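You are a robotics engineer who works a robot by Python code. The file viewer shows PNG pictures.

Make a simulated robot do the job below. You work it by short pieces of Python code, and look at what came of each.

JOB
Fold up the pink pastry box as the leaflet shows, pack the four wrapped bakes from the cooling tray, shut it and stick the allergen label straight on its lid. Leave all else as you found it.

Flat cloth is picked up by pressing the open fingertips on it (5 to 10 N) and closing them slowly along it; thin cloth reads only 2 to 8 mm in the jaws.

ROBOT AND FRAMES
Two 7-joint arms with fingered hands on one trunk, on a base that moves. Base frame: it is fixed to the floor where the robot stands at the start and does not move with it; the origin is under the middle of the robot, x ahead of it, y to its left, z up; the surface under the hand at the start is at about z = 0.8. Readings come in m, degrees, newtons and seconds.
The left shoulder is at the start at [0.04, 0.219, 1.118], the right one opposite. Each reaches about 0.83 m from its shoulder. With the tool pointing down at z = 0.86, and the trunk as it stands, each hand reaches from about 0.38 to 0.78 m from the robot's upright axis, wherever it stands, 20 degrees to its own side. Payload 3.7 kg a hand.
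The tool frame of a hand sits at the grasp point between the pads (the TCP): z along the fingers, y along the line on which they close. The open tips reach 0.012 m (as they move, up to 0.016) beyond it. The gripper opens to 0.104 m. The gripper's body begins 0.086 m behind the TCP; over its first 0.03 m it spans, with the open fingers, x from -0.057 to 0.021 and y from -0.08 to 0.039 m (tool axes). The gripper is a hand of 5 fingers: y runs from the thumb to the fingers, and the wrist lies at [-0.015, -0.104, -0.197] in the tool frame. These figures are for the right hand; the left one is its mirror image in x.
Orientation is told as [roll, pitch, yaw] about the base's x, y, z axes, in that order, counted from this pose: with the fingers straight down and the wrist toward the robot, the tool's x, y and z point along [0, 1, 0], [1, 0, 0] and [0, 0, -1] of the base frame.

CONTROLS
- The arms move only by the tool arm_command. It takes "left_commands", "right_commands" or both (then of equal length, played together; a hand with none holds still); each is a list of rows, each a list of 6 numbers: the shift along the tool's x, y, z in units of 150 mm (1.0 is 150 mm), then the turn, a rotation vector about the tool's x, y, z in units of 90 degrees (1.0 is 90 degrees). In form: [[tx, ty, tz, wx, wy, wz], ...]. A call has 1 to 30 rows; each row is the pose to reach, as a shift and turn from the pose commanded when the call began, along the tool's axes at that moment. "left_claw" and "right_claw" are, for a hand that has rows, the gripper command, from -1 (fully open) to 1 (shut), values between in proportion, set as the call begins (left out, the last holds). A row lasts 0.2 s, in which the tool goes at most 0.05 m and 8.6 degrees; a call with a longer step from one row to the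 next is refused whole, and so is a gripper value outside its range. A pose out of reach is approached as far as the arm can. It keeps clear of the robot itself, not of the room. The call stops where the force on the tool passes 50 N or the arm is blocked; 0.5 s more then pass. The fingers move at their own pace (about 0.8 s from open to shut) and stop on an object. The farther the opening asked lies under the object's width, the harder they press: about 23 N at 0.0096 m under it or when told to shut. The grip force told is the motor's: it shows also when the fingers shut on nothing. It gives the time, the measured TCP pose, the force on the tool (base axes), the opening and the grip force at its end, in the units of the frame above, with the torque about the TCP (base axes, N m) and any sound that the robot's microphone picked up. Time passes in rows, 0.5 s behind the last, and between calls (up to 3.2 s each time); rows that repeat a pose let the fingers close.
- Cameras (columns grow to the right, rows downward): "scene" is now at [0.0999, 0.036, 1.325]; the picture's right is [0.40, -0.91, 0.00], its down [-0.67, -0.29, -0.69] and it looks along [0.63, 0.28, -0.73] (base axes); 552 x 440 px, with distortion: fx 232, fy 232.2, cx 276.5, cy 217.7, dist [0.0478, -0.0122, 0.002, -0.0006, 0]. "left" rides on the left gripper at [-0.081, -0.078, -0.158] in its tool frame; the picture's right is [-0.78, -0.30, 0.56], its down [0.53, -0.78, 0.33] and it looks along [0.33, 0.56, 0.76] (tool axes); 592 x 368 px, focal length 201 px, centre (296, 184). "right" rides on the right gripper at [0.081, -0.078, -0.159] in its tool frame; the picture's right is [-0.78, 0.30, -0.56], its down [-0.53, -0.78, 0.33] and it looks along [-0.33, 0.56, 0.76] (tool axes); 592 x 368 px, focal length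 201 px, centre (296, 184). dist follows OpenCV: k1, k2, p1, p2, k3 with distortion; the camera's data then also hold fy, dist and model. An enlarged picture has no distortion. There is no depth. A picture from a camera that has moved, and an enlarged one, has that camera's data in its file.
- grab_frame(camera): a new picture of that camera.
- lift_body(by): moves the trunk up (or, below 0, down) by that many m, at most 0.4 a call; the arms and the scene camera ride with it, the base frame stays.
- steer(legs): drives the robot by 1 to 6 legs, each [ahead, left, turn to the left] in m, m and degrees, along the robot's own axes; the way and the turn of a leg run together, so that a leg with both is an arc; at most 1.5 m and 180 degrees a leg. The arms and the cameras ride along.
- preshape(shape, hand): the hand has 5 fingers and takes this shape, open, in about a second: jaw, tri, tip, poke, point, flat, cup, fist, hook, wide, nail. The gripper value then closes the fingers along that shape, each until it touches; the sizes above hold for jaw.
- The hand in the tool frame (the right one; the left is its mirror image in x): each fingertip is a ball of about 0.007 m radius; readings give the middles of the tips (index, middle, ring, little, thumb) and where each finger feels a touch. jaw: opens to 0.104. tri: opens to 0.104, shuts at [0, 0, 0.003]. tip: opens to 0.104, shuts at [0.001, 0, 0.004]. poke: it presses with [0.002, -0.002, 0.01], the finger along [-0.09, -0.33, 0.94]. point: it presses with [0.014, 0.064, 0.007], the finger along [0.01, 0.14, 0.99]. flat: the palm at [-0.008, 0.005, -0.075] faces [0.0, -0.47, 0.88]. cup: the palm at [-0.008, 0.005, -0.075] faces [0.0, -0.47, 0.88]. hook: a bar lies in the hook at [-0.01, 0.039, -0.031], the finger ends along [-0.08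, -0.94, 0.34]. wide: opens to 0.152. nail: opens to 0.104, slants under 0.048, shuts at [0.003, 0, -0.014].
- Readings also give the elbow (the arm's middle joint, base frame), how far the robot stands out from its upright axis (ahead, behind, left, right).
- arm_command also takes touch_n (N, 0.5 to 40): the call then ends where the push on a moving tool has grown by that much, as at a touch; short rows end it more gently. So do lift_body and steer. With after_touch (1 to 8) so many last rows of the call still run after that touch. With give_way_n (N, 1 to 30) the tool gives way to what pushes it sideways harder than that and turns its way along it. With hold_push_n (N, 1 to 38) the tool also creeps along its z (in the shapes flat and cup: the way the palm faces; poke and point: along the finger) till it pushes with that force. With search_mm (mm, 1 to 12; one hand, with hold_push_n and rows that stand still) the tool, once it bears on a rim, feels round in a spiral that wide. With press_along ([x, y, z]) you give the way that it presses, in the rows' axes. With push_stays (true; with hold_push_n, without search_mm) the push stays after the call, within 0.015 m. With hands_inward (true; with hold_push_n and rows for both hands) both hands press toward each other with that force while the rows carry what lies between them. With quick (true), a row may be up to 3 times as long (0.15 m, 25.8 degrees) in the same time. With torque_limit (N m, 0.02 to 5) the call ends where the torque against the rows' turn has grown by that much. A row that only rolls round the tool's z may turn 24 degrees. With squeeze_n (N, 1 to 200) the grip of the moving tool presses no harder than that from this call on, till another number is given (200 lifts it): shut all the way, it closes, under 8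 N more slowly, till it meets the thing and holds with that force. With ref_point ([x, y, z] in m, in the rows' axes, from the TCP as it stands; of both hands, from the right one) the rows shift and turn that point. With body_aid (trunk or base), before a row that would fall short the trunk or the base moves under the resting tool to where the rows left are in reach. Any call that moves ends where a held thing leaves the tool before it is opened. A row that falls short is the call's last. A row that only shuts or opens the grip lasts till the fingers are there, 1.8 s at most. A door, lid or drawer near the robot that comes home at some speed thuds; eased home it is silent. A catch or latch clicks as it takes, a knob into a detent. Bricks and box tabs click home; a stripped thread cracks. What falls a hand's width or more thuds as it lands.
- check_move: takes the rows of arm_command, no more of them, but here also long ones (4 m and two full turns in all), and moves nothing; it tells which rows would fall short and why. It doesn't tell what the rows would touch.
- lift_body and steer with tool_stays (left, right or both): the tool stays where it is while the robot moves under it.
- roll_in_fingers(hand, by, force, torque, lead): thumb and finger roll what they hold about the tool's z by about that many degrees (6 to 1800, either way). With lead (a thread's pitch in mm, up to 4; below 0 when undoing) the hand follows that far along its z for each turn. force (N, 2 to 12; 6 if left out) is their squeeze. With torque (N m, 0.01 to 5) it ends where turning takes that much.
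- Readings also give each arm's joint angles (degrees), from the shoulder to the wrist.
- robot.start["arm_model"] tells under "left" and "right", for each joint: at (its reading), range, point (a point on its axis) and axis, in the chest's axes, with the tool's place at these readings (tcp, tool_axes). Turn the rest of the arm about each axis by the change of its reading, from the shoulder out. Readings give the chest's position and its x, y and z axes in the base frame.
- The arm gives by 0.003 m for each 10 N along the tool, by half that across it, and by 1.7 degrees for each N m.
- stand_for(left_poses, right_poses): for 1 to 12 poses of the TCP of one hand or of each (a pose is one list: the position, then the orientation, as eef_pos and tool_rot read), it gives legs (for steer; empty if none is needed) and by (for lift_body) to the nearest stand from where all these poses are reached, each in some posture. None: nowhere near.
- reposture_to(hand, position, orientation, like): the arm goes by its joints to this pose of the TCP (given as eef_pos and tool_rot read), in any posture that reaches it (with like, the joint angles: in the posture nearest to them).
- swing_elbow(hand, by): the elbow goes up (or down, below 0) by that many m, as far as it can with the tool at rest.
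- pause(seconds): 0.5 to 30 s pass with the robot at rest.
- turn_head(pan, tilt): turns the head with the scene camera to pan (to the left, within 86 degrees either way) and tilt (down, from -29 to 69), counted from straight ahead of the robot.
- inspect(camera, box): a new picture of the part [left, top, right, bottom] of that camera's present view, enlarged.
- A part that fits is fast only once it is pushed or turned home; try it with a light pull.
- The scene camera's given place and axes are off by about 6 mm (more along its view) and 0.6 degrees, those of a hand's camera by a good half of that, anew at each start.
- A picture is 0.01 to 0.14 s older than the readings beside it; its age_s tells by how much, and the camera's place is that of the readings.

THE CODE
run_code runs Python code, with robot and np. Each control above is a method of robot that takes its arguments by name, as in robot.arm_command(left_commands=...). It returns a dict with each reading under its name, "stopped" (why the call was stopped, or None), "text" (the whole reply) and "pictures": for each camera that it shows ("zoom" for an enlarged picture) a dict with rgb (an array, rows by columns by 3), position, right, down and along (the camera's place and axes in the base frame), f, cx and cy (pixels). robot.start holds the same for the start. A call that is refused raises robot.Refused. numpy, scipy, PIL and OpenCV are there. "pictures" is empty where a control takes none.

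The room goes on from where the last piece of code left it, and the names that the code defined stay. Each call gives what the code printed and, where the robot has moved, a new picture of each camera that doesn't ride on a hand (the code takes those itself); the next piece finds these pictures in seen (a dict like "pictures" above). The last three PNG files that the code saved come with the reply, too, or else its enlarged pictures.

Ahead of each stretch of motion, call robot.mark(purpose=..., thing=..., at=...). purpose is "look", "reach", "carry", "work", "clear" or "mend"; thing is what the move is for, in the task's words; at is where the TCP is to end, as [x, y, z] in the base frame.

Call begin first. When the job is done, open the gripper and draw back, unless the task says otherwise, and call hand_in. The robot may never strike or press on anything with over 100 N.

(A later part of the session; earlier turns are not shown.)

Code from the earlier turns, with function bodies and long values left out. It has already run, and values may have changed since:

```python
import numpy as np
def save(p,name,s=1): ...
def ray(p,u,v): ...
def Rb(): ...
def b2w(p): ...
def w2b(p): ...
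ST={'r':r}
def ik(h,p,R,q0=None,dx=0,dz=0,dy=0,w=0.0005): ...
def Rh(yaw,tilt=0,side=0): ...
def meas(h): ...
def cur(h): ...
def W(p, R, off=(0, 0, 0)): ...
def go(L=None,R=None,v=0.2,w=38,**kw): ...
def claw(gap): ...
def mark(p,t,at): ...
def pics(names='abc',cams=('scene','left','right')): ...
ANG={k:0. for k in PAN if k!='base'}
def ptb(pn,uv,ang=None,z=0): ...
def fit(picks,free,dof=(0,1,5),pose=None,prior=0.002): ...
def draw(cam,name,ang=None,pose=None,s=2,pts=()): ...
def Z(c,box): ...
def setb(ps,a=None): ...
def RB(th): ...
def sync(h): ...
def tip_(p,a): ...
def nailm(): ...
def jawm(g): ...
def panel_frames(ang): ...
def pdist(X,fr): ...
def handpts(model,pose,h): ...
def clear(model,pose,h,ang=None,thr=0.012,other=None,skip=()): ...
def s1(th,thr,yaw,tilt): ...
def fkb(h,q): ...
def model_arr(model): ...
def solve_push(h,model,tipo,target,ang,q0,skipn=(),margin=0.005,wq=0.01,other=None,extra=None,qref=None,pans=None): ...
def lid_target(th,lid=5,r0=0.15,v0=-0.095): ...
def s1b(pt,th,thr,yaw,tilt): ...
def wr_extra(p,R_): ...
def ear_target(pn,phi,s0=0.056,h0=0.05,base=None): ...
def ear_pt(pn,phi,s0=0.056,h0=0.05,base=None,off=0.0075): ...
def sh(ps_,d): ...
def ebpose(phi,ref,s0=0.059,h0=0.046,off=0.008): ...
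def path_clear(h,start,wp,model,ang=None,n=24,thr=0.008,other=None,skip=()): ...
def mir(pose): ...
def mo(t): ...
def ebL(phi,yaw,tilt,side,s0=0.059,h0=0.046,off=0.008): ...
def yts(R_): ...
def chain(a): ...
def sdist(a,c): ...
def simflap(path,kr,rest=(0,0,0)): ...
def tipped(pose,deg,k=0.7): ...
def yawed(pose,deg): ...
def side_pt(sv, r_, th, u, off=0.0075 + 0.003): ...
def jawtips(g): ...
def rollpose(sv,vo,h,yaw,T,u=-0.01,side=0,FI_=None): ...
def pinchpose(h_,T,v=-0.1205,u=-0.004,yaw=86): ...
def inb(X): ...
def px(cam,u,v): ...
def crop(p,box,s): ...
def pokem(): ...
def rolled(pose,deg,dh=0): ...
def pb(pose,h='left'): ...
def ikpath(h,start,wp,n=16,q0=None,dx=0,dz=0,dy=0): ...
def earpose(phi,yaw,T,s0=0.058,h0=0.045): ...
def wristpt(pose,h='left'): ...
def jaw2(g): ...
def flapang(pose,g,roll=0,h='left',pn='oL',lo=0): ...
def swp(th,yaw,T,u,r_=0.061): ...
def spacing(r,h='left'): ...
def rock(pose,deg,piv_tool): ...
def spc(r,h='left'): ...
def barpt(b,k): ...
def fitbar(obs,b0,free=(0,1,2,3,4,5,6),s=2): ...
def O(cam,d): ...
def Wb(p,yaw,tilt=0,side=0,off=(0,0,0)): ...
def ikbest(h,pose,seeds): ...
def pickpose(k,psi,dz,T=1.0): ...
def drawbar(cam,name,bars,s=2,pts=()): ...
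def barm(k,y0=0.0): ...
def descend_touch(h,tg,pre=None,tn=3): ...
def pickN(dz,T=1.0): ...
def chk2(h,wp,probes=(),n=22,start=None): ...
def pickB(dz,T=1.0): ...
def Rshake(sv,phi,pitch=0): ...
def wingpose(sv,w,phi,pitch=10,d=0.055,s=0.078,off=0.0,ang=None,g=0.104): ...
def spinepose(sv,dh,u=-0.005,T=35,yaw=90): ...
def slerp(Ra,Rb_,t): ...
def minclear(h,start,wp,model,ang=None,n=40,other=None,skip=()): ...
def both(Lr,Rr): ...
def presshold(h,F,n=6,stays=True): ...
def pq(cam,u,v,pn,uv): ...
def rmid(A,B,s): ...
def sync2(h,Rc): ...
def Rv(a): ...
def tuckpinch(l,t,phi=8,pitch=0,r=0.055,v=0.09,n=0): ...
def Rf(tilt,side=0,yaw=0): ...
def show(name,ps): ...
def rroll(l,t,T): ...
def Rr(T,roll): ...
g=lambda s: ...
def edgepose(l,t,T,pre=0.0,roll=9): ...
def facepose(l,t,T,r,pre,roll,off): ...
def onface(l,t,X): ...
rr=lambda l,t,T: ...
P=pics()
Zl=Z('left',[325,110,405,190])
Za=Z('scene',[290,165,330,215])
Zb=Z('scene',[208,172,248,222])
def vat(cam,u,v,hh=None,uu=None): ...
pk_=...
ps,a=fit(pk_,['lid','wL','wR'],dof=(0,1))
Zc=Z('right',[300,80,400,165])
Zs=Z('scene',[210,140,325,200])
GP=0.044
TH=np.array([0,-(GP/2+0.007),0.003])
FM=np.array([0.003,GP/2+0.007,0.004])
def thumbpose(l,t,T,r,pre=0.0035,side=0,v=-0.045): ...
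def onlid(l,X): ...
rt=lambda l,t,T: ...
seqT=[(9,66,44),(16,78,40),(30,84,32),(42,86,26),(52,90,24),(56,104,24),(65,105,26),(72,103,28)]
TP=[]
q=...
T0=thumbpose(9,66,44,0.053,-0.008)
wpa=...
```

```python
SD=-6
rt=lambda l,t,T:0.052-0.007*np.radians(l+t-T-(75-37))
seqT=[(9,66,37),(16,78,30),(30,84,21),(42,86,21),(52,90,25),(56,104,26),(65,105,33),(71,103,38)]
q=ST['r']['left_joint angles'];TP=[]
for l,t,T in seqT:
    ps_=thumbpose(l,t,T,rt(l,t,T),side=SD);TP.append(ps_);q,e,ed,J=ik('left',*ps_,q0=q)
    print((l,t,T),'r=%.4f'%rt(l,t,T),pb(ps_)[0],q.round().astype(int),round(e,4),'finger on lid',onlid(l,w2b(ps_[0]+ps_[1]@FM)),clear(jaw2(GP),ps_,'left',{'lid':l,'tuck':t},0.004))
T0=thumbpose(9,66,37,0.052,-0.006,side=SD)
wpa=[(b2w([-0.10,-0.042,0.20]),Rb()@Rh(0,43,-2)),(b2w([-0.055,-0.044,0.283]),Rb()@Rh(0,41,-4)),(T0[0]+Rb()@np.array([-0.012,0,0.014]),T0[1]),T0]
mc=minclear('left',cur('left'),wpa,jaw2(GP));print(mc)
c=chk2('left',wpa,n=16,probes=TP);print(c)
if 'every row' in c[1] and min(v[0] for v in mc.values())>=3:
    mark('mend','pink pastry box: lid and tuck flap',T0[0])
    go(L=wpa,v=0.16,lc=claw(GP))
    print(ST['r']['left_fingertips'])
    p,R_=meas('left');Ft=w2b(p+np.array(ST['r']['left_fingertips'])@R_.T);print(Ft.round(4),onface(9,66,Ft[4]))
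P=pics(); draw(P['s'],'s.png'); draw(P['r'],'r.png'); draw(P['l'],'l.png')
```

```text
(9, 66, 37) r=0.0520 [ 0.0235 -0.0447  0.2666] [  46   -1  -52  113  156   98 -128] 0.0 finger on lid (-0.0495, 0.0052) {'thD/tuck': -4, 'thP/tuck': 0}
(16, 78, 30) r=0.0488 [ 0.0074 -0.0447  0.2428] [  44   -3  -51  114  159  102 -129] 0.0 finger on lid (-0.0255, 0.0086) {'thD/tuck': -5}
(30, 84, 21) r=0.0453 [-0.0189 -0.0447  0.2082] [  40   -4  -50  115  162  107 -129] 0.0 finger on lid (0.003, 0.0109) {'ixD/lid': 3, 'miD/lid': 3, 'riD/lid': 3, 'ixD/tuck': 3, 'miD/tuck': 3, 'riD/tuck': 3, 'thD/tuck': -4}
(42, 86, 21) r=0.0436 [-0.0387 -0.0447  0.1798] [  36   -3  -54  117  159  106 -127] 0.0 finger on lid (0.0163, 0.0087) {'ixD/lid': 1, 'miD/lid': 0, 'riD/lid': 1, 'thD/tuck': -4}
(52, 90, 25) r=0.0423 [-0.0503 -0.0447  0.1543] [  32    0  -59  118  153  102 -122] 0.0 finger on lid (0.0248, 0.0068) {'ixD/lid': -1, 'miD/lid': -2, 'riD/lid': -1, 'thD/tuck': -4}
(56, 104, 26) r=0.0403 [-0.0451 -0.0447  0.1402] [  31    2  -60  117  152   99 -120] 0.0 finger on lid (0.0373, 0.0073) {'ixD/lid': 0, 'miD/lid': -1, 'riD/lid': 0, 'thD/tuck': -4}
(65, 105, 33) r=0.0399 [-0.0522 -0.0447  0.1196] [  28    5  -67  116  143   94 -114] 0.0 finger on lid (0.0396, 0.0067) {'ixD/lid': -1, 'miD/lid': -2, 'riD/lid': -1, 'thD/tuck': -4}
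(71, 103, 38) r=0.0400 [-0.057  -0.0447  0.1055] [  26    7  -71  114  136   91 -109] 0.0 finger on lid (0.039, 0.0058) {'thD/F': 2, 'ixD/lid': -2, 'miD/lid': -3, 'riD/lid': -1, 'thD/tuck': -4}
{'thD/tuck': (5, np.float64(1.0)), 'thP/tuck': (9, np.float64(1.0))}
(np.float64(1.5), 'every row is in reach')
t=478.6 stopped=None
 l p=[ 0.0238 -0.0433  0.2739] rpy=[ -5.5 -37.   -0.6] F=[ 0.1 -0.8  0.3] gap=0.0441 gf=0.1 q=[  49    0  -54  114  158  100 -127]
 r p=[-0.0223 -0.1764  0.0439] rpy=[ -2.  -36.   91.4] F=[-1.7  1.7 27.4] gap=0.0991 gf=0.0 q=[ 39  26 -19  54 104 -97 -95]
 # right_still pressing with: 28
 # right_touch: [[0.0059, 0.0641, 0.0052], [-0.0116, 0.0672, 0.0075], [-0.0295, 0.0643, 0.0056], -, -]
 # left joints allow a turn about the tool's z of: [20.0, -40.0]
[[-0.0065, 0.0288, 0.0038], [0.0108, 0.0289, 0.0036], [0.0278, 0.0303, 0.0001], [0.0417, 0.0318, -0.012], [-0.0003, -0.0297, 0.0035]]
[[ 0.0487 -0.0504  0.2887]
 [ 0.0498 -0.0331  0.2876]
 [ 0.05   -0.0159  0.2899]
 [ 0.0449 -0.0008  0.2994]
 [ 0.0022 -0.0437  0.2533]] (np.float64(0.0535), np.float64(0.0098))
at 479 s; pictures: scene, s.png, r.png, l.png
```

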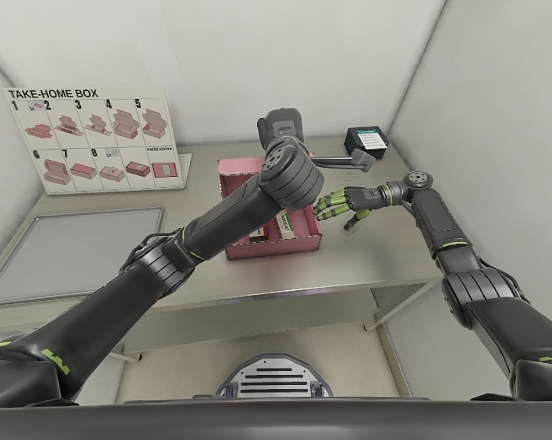

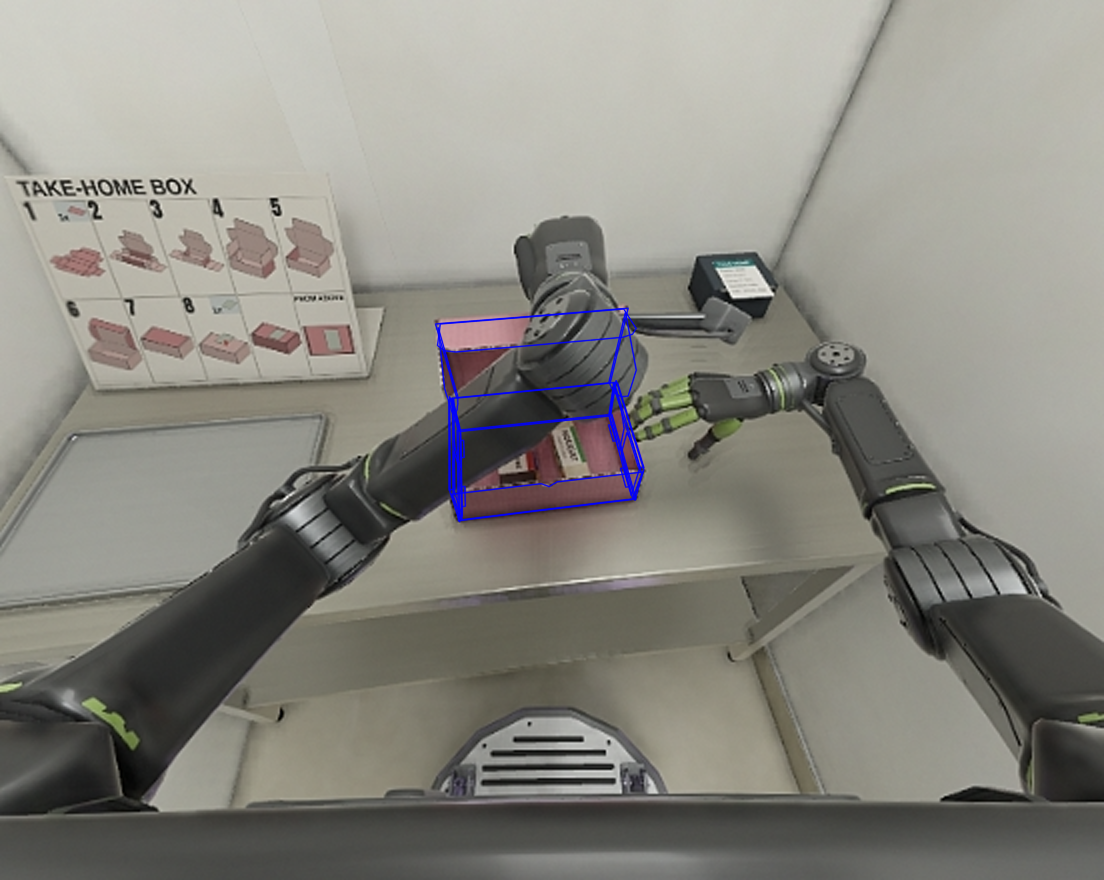

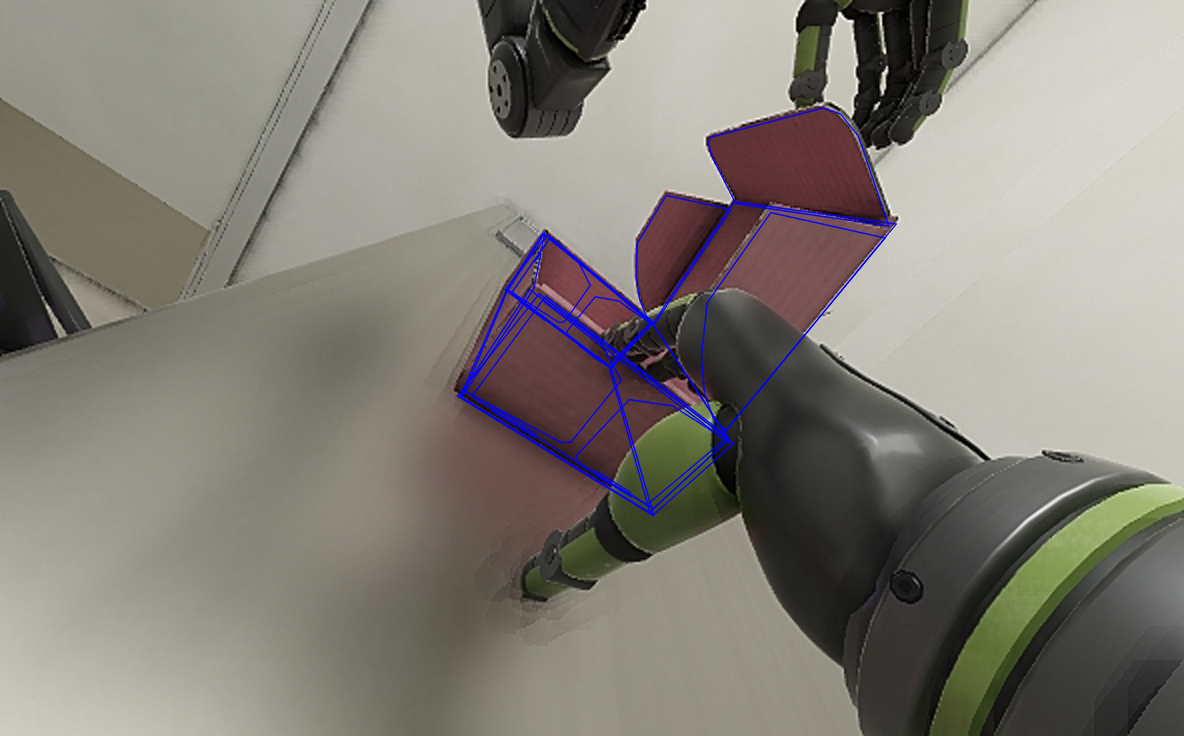

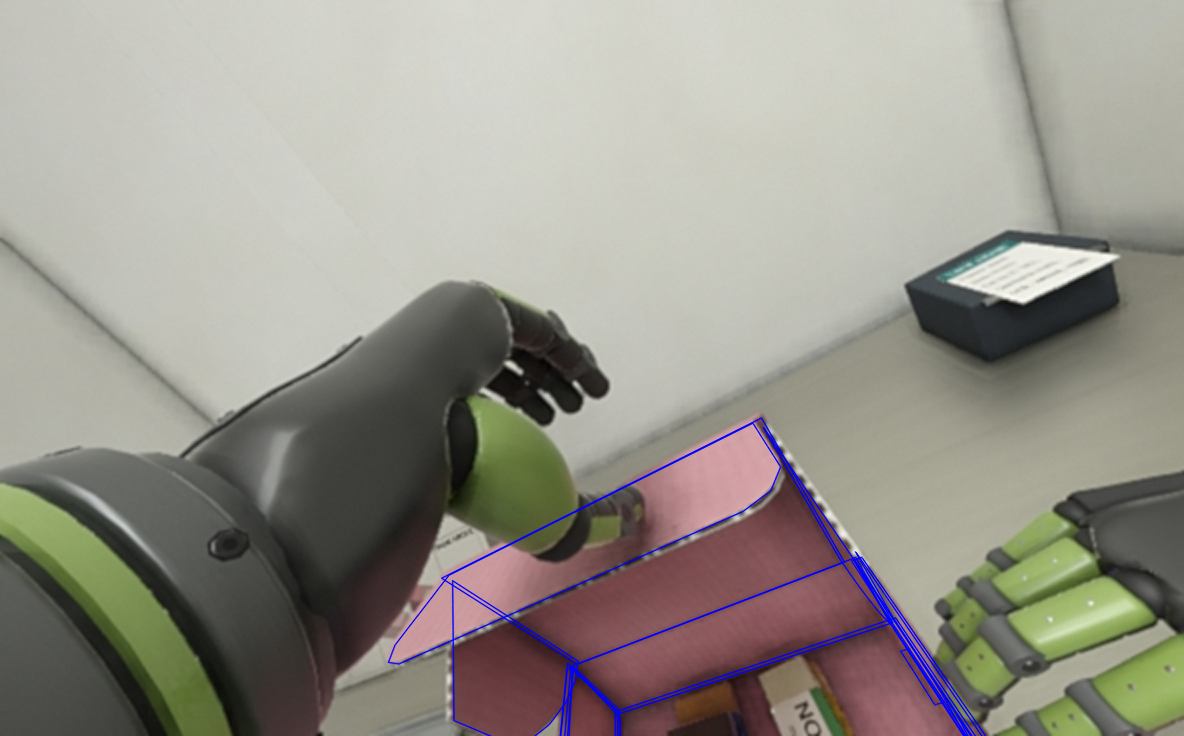

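```python
def lidtorque():
    r=ST['r'];F=-np.array(r['left_contact_force'])@Rb();M=-np.array(r['left_wrist_torque'])@Rb();p=w2b(r['left_eef_pos'])-np.array([0.078,0,0.078])
    return round(float(-(np.cross(p,F)+M)[1]),3)
mark('work','pink pastry box: shut the lid',TP[2][0])
go(L=TP[:3],v=0.05,w=20)
p,R_=meas('left');Ft=w2b(p+np.array(ST['r']['left_fingertips'])@R_.T);print(Ft.round(4),onface(30,84,Ft[4]),'lid torque',lidtorque())
P=pics(); A_={**ANG,'lid':30,'tuck':84}; draw(P['s'],'s.png',A_); draw(P['r'],'r.png',A_); draw(P['l'],'l.png',A_)
```

```text
t=480.9 stopped=None
 l p=[-0.0187 -0.0437  0.2083] rpy=[ -5.8 -21.1  -0.6] F=[ 0.1 -0.9  2.4] gap=0.0438 gf=0.0 q=[  42   -3  -52  116  164  108 -127]
 r p=[-0.0222 -0.1762  0.0441] rpy=[ -2.  -36.   91.4] F=[ 1.1  1.8 27.8] gap=0.0992 gf=0.1 q=[ 39  26 -19  54 104 -97 -95]
 # left_touch: [-, -, -, -, [0.005, -0.0336, 0.0123]]
 # right_still pressing with: 28
 # right_touch: [[0.0061, 0.0643, 0.0056], [-0.0103, 0.0663, 0.0077], [-0.0322, 0.0643, 0.0062], -, -]
 # left joints allow a turn about the tool's z of: [20.0, -20.0]
[[ 0.0093 -0.0508  0.2158]
 [ 0.0101 -0.0336  0.2143]
 [ 0.0109 -0.0163  0.2165]
 [ 0.0087 -0.0012  0.227 ]
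 [-0.0462 -0.0441  0.1941]] (np.float64(0.0469), np.float64(0.0032)) lid torque 0.335
at 481 s; pictures: scene, s.png, r.png, l.png
```

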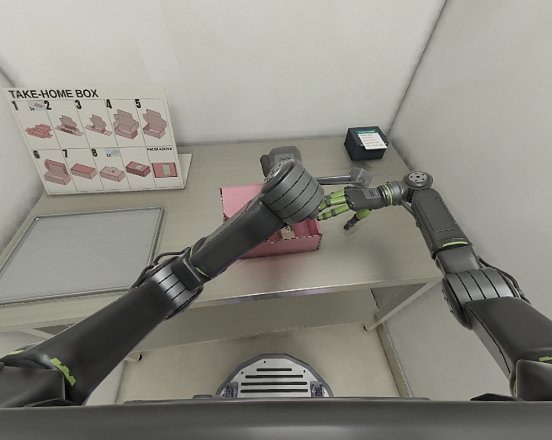

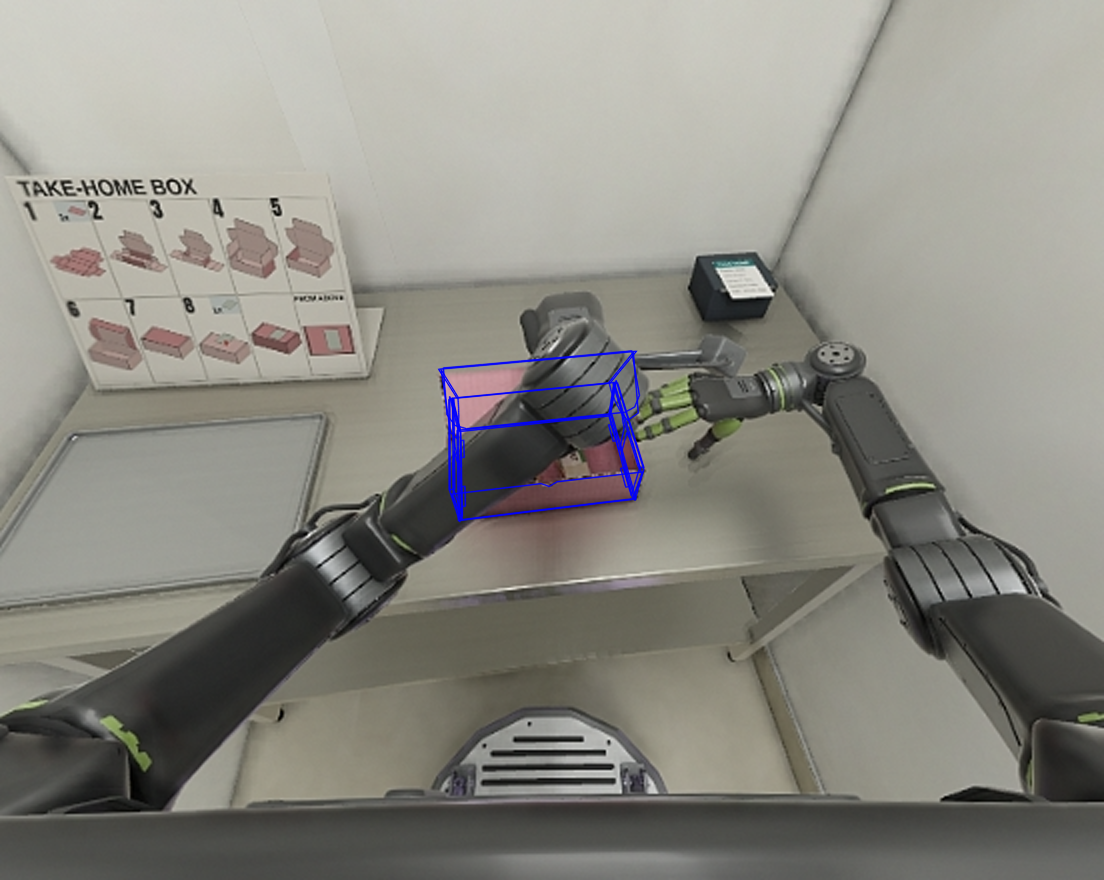

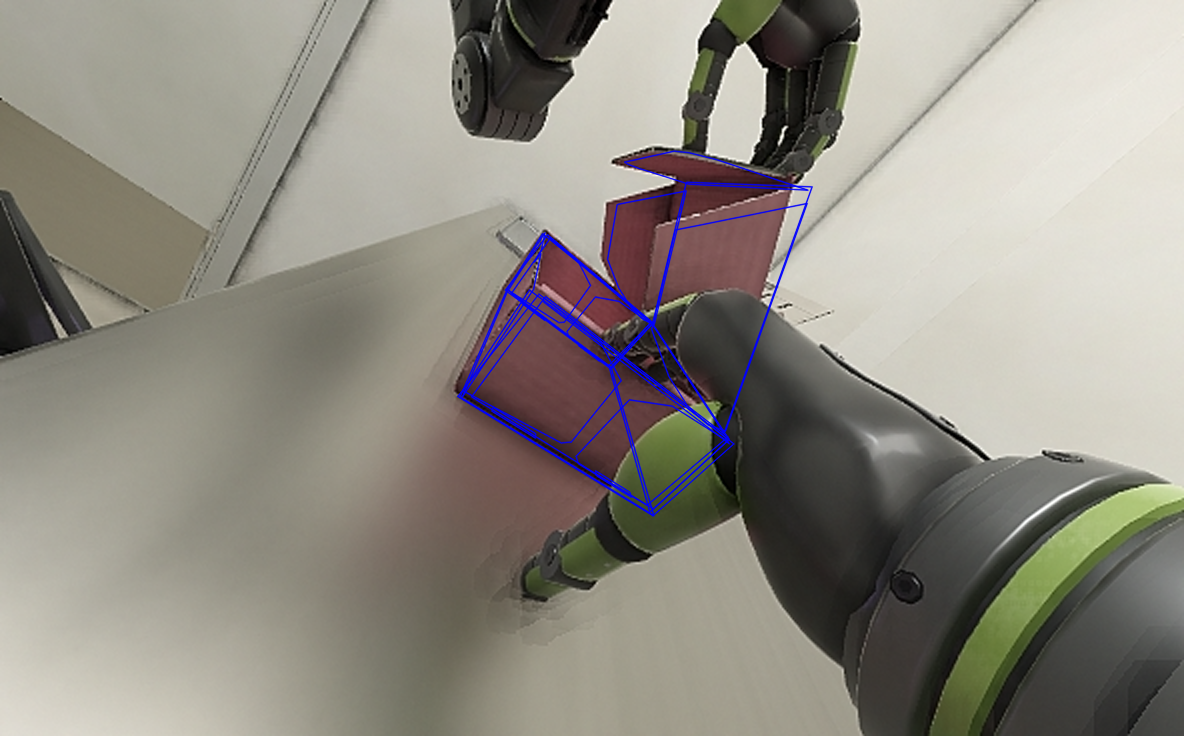

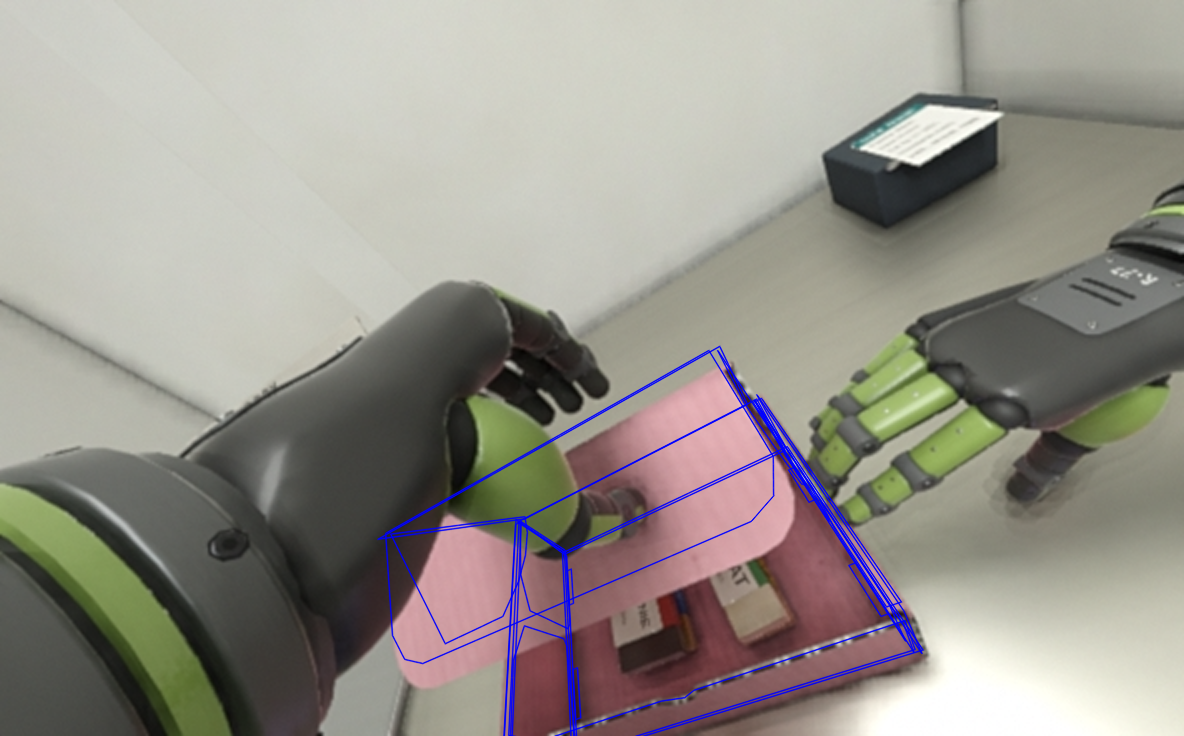

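```python
c=chk2('left',TP[3:6]);print(c)
if 'every row' in c[1]:
    mark('work','pink pastry box: shut the lid',TP[5][0])
    go(L=TP[3:6],v=0.04,w=20)
p,R_=meas('left');Ft=w2b(p+np.array(ST['r']['left_fingertips'])@R_.T);print(ST['r']['left_fingertips']);print(Ft.round(4),onface(56,104,Ft[4]),onlid(56,Ft[1]),'lid torque',lidtorque())
P=pics(); A_={**ANG,'lid':56,'tuck':104}; draw(P['s'],'s.png',A_); draw(P['r'],'r.png',A_); draw(P['l'],'l.png',A_)
```

```text
(np.float64(0.4), 'every row is in reach')
t=483.3 stopped=None
 l p=[-0.0486 -0.0439  0.1421] rpy=[ -5.6 -25.6  -0.8] F=[-3.7  0.4  2.4] gap=0.0463 gf=0.1 q=[  29    0  -59  118  151   98 -124]
 r p=[-0.0223 -0.1762  0.0443] rpy=[ -2.3 -35.9  91.2] F=[ 0.2  1.1 28.1] gap=0.0992 gf=0.1 q=[ 39  26 -19  54 104 -97 -95]
 # left_touch: [-, -, -, -, [0.0007, -0.0282, 0.0065]]
 # right_still pressing with: 28
 # right_touch: [[0.0062, 0.0646, 0.005], [-0.012, 0.0666, 0.0071], [-0.0312, 0.0637, 0.0063], -, -]
 # left joints allow a turn about the tool's z of: [20.0, -20.0]
[[-0.0065, 0.0288, 0.0038], [0.0108, 0.0289, 0.0036], [0.0278, 0.0303, 0.0001], [0.0417, 0.0318, -0.012], [-0.0002, -0.0324, 0.0035]]
[[-0.0213 -0.0511  0.1517]
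 [-0.0204 -0.0339  0.1504]
 [-0.0197 -0.0166  0.1527]
 [-0.0227 -0.0016  0.1629]
 [-0.0763 -0.0441  0.125 ]] (np.float64(0.0422), np.float64(0.0096)) (0.0339, 0.0067) lid torque 0.222
at 483 s; pictures: scene, s.png, r.png, l.png
```

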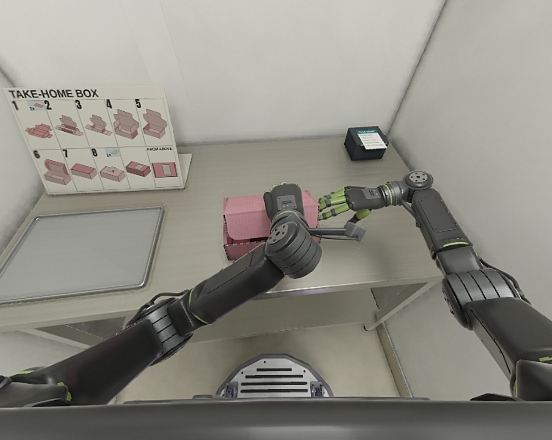

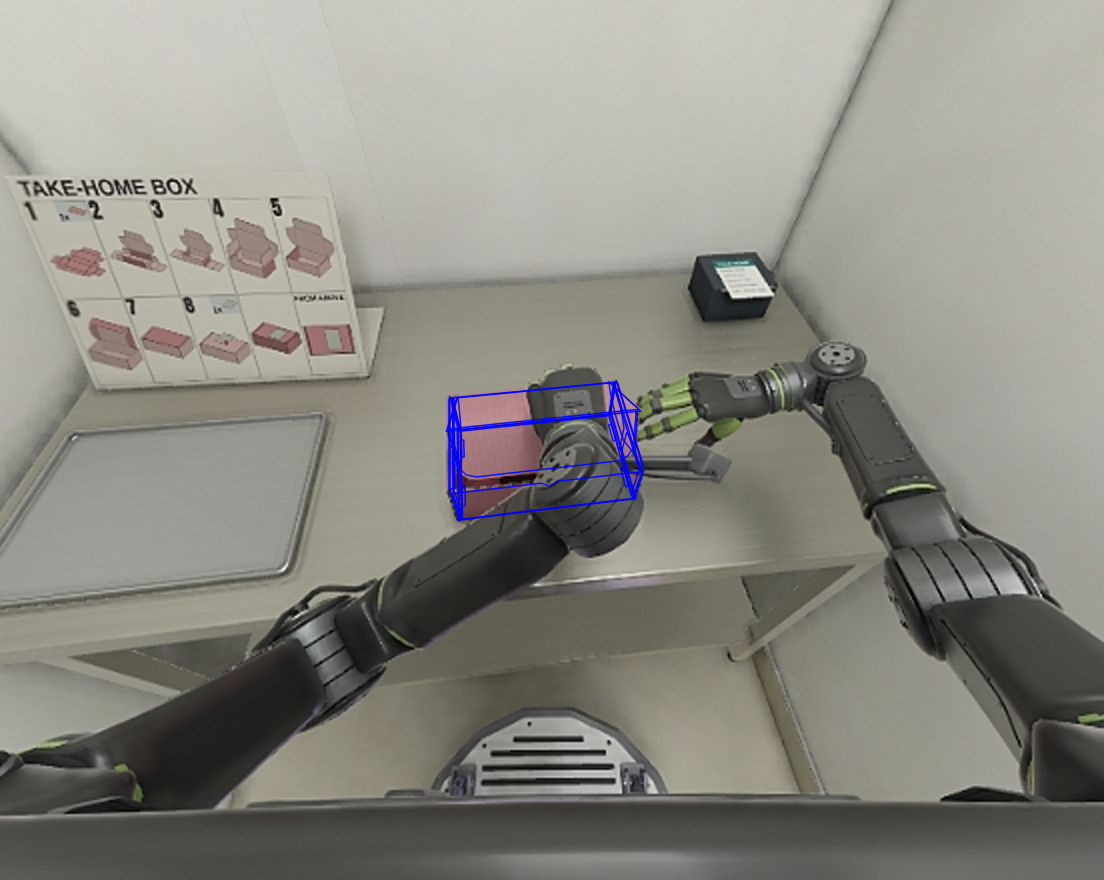

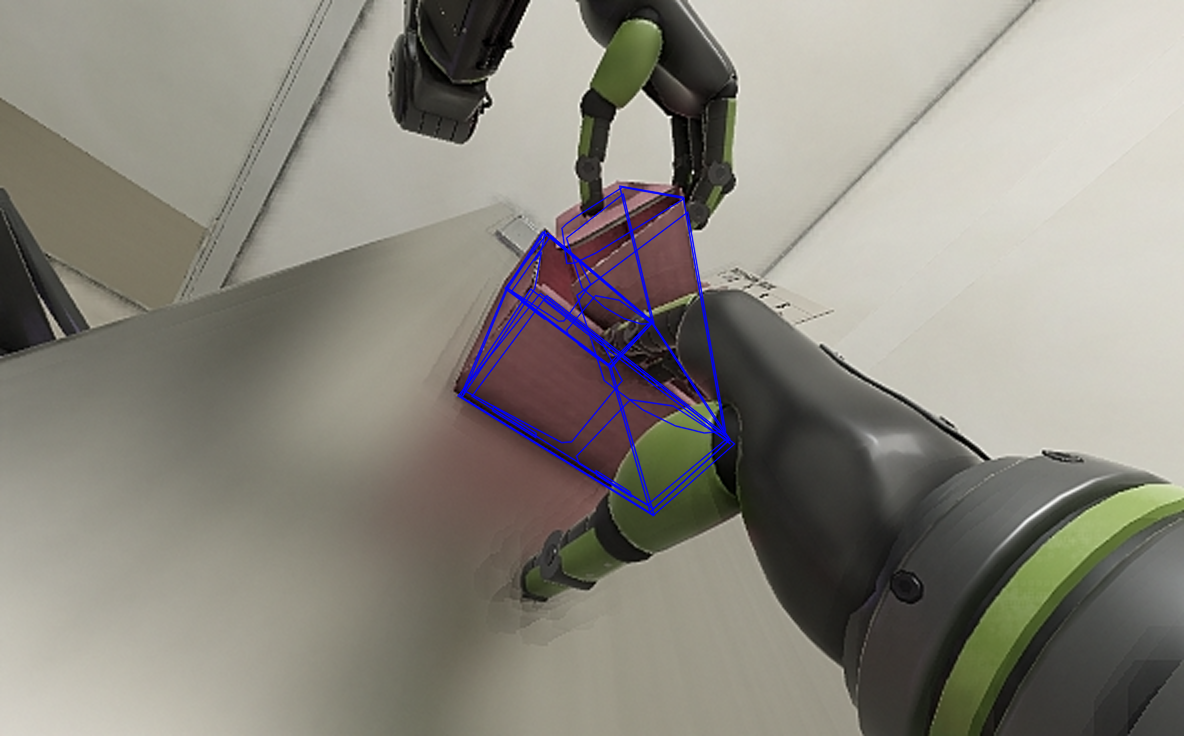

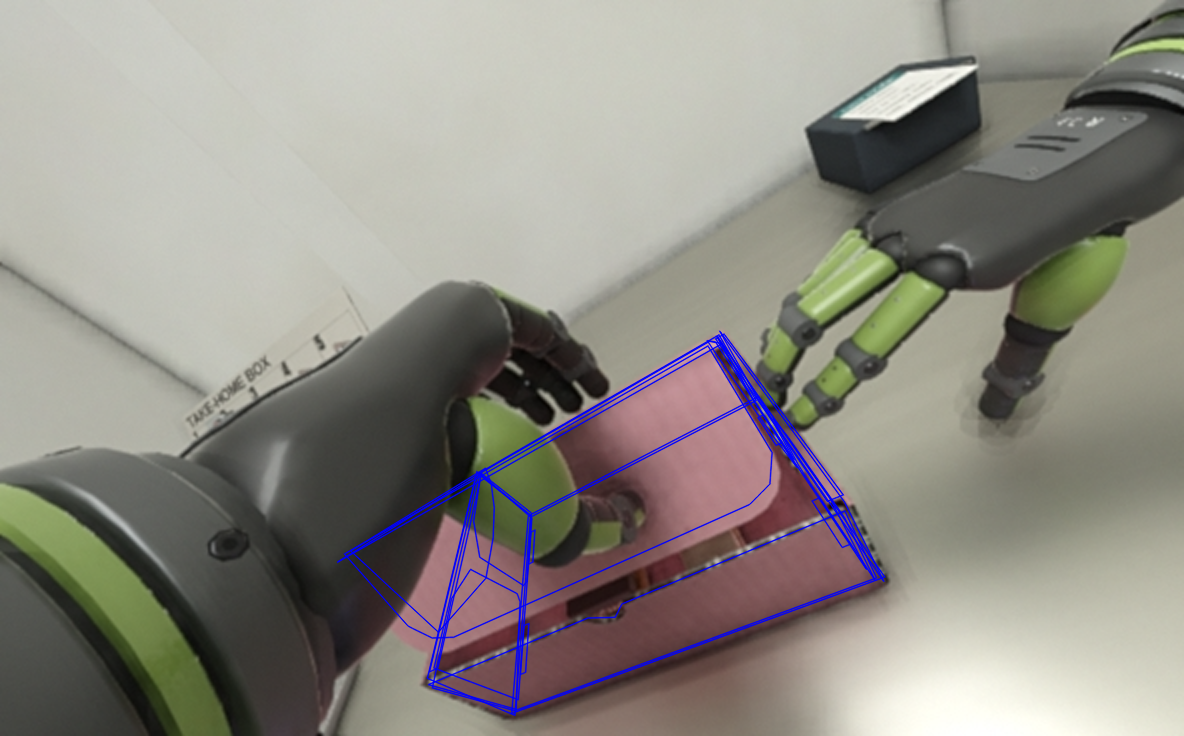

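```python
Zr=Z('right',[250,75,370,165]); Zl=Z('left',[320,160,450,300]); Zs=Z('scene',[215,190,285,265])
A_={**ANG,'lid':57,'tuck':98}
draw(Zr,'a.png',A_); draw(Zl,'b.png',A_); draw(Zs,'c.png',A_)
H0=ptb('lid',(0.157,0),z=-0.0015);print('hinge',H0,'wall inner top',ptb('F',(-0.157,0.05)),np.linalg.norm((ptb('F',(-0.157,0.05))-H0)[[0,2]]))
for t in (98,100,102,104,106): print(t,np.linalg.norm(ptb('tuck',(0.384,0),{**ANG,'tuck':t},z=-0.003)-H0).round(4))
print(onface(57,98,Ft[4]),onlid(57,Ft[1]))
```

```text
hinge [0.0778 0.     0.0765] wall inner top [-0.0835  0.05    0.0764] 0.1613662259377228
98 0.163
100 0.1606
102 0.1582
104 0.1558
106 0.1533
(np.float64(0.0404), np.float64(0.0055)) (0.034, 0.0088)
at 483 s; pictures: a.png, b.png, c.png
```

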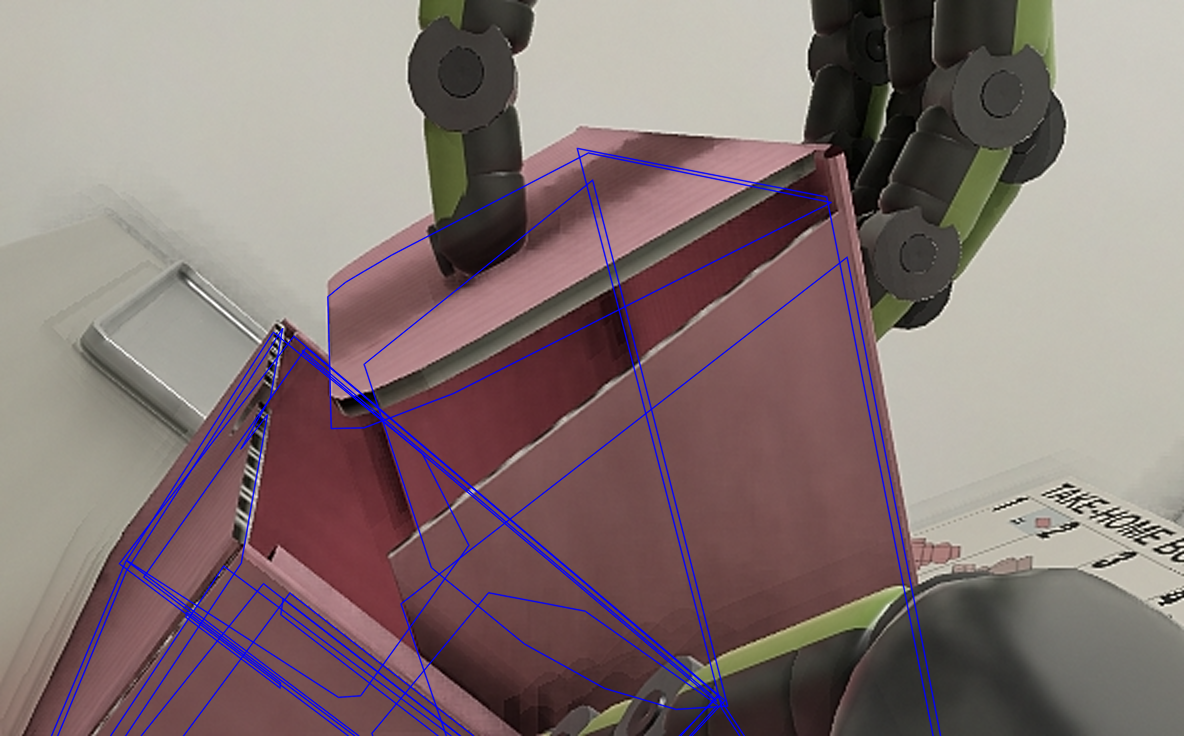

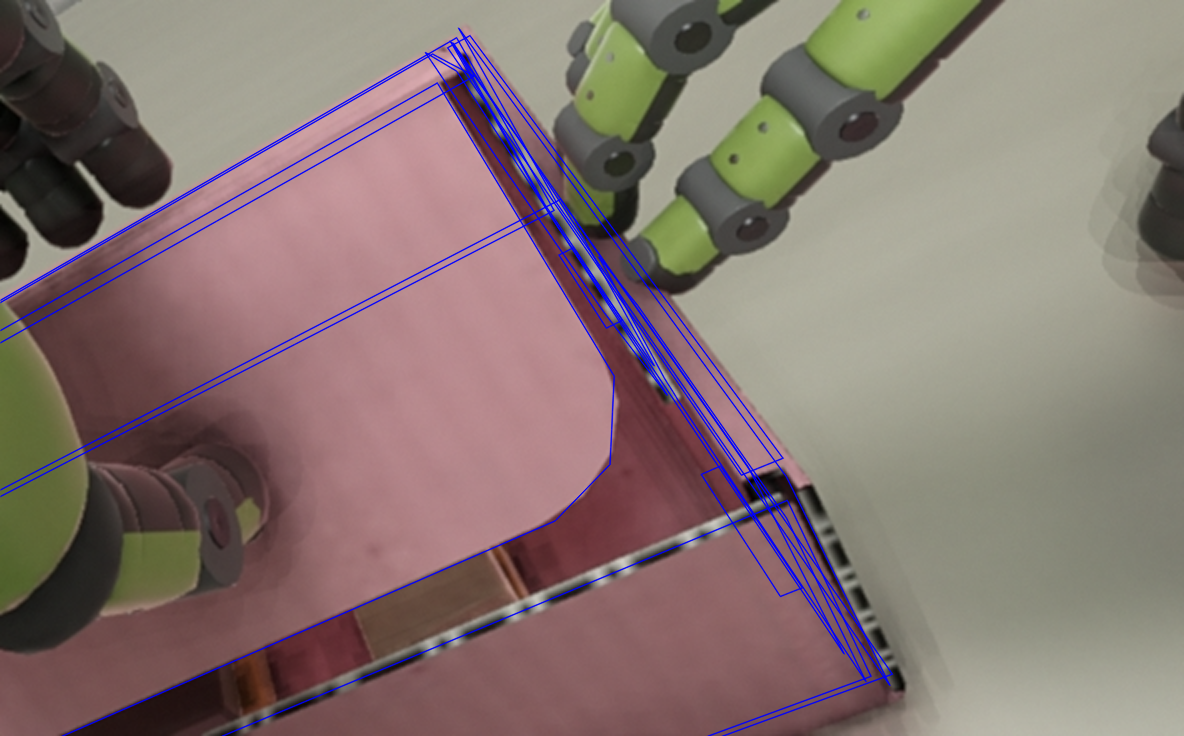

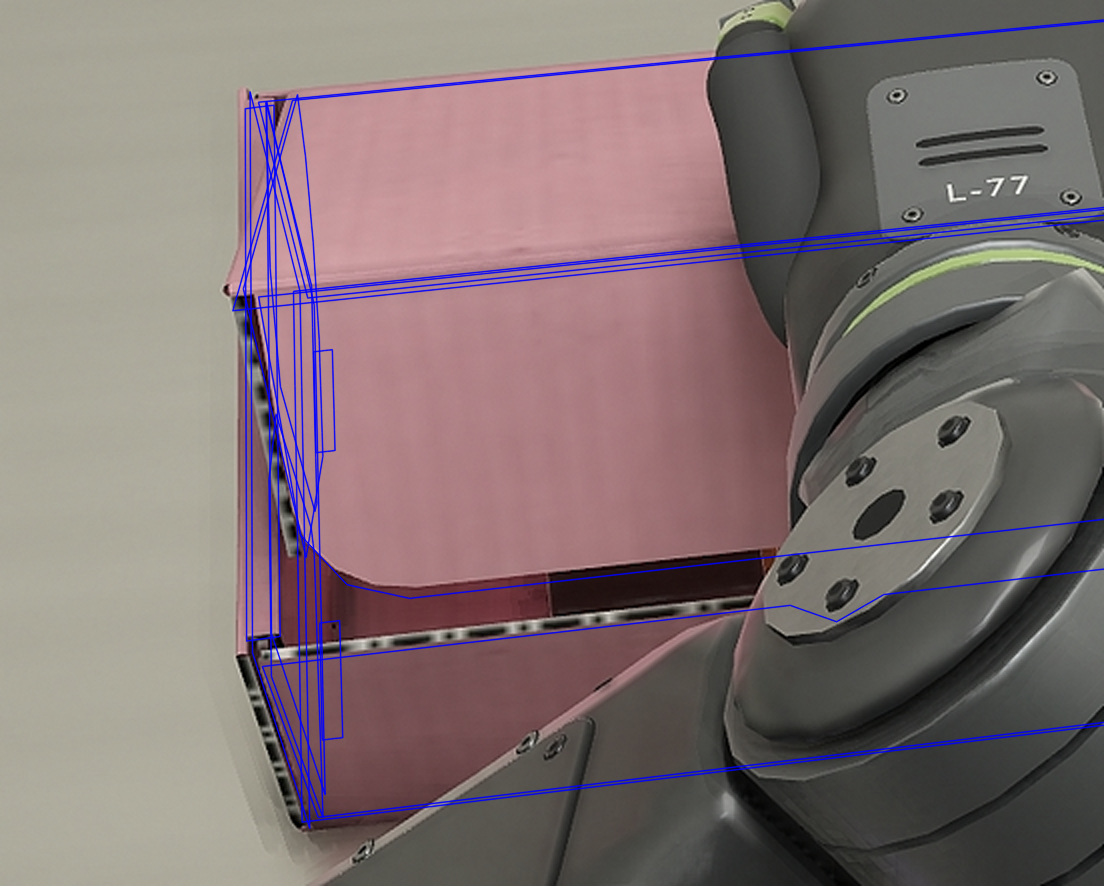

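```python
seqC=[(57,110,27,0.040),(64,110,32,0.0395),(69.5,108,36,0.0395)]
TC=[thumbpose(l,t,T,r,side=SD) for l,t,T,r in seqC]
for s,ps_ in zip(seqC,TC): print(s,pb(ps_)[0],onlid(s[0],w2b(ps_[0]+ps_[1]@FM)),clear(jaw2(GP),ps_,'left',{'lid':s[0],'tuck':s[1]-5.5},0.012,skip=('tuck','lid')))
c=chk2('left',TC);print(c)
if 'every row' in c[1]:
    mark('work','pink pastry box: tuck the flap in',TC[-1][0])
    go(L=TC,v=0.03,w=15)
p,R_=meas('left');Ft=w2b(p+np.array(ST['r']['left_fingertips'])@R_.T);print(Ft.round(4),onface(70,103,Ft[4]),onlid(70,Ft[1]),'lid torque',lidtorque())
Zr=Z('right',[225,75,385,195]); Zl=Z('left',[200,130,460,340]); Zs=Z('scene',[215,180,335,275])
save(Zr,'a.png',2); save(Zl,'b.png',2); save(Zs,'c.png',2)
```

```text
(57, 110, 27, 0.04) [-0.0422 -0.0447  0.1367] (0.0414, 0.0083) {}
(64, 110, 32, 0.0395) [-0.048  -0.0447  0.1213] (0.0429, 0.0077) {}
(69.5, 108, 36, 0.0395) [-0.0526 -0.0447  0.1087] (0.0428, 0.0065) {'thD/F': 7}
(np.float64(0.3), 'every row is in reach')
t=485.0 stopped=None
 l p=[-0.056  -0.0426  0.1093] rpy=[ -6.1 -35.9  -0.7] F=[-4.1 -0.1  2.1] gap=0.0442 gf=0.0 q=[  24    6  -67  115  137   89 -114]
 r p=[-0.0223 -0.1762  0.0444] rpy=[ -2.3 -35.9  91.2] F=[ 0.4  1.5 27.2] gap=0.0992 gf=0.0 q=[ 39  26 -19  54 104 -97 -95]
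 # left_touch: [-, [0.0108, 0.0243, 0.0065], -, -, [-0.0002, -0.0245, 0.006]]
 # right_still pressing with: 28
 # right_touch: [[0.0055, 0.0635, 0.0054], [-0.0119, 0.0658, 0.0078], [-0.0315, 0.0635, 0.0057], -, -]
 # left joints allow a turn about the tool's z of: [40.0, -30.0]
[[-0.0309 -0.0497  0.1237]
 [-0.0297 -0.0325  0.1224]
 [-0.0293 -0.0152  0.1246]
 [-0.0341 -0.0001  0.134 ]
 [-0.0771 -0.0429  0.09  ]] (np.float64(0.038), np.float64(0.003)) (0.0399, 0.0066) lid torque 0.202
at 485 s; pictures: scene, a.png, b.png, c.png
```

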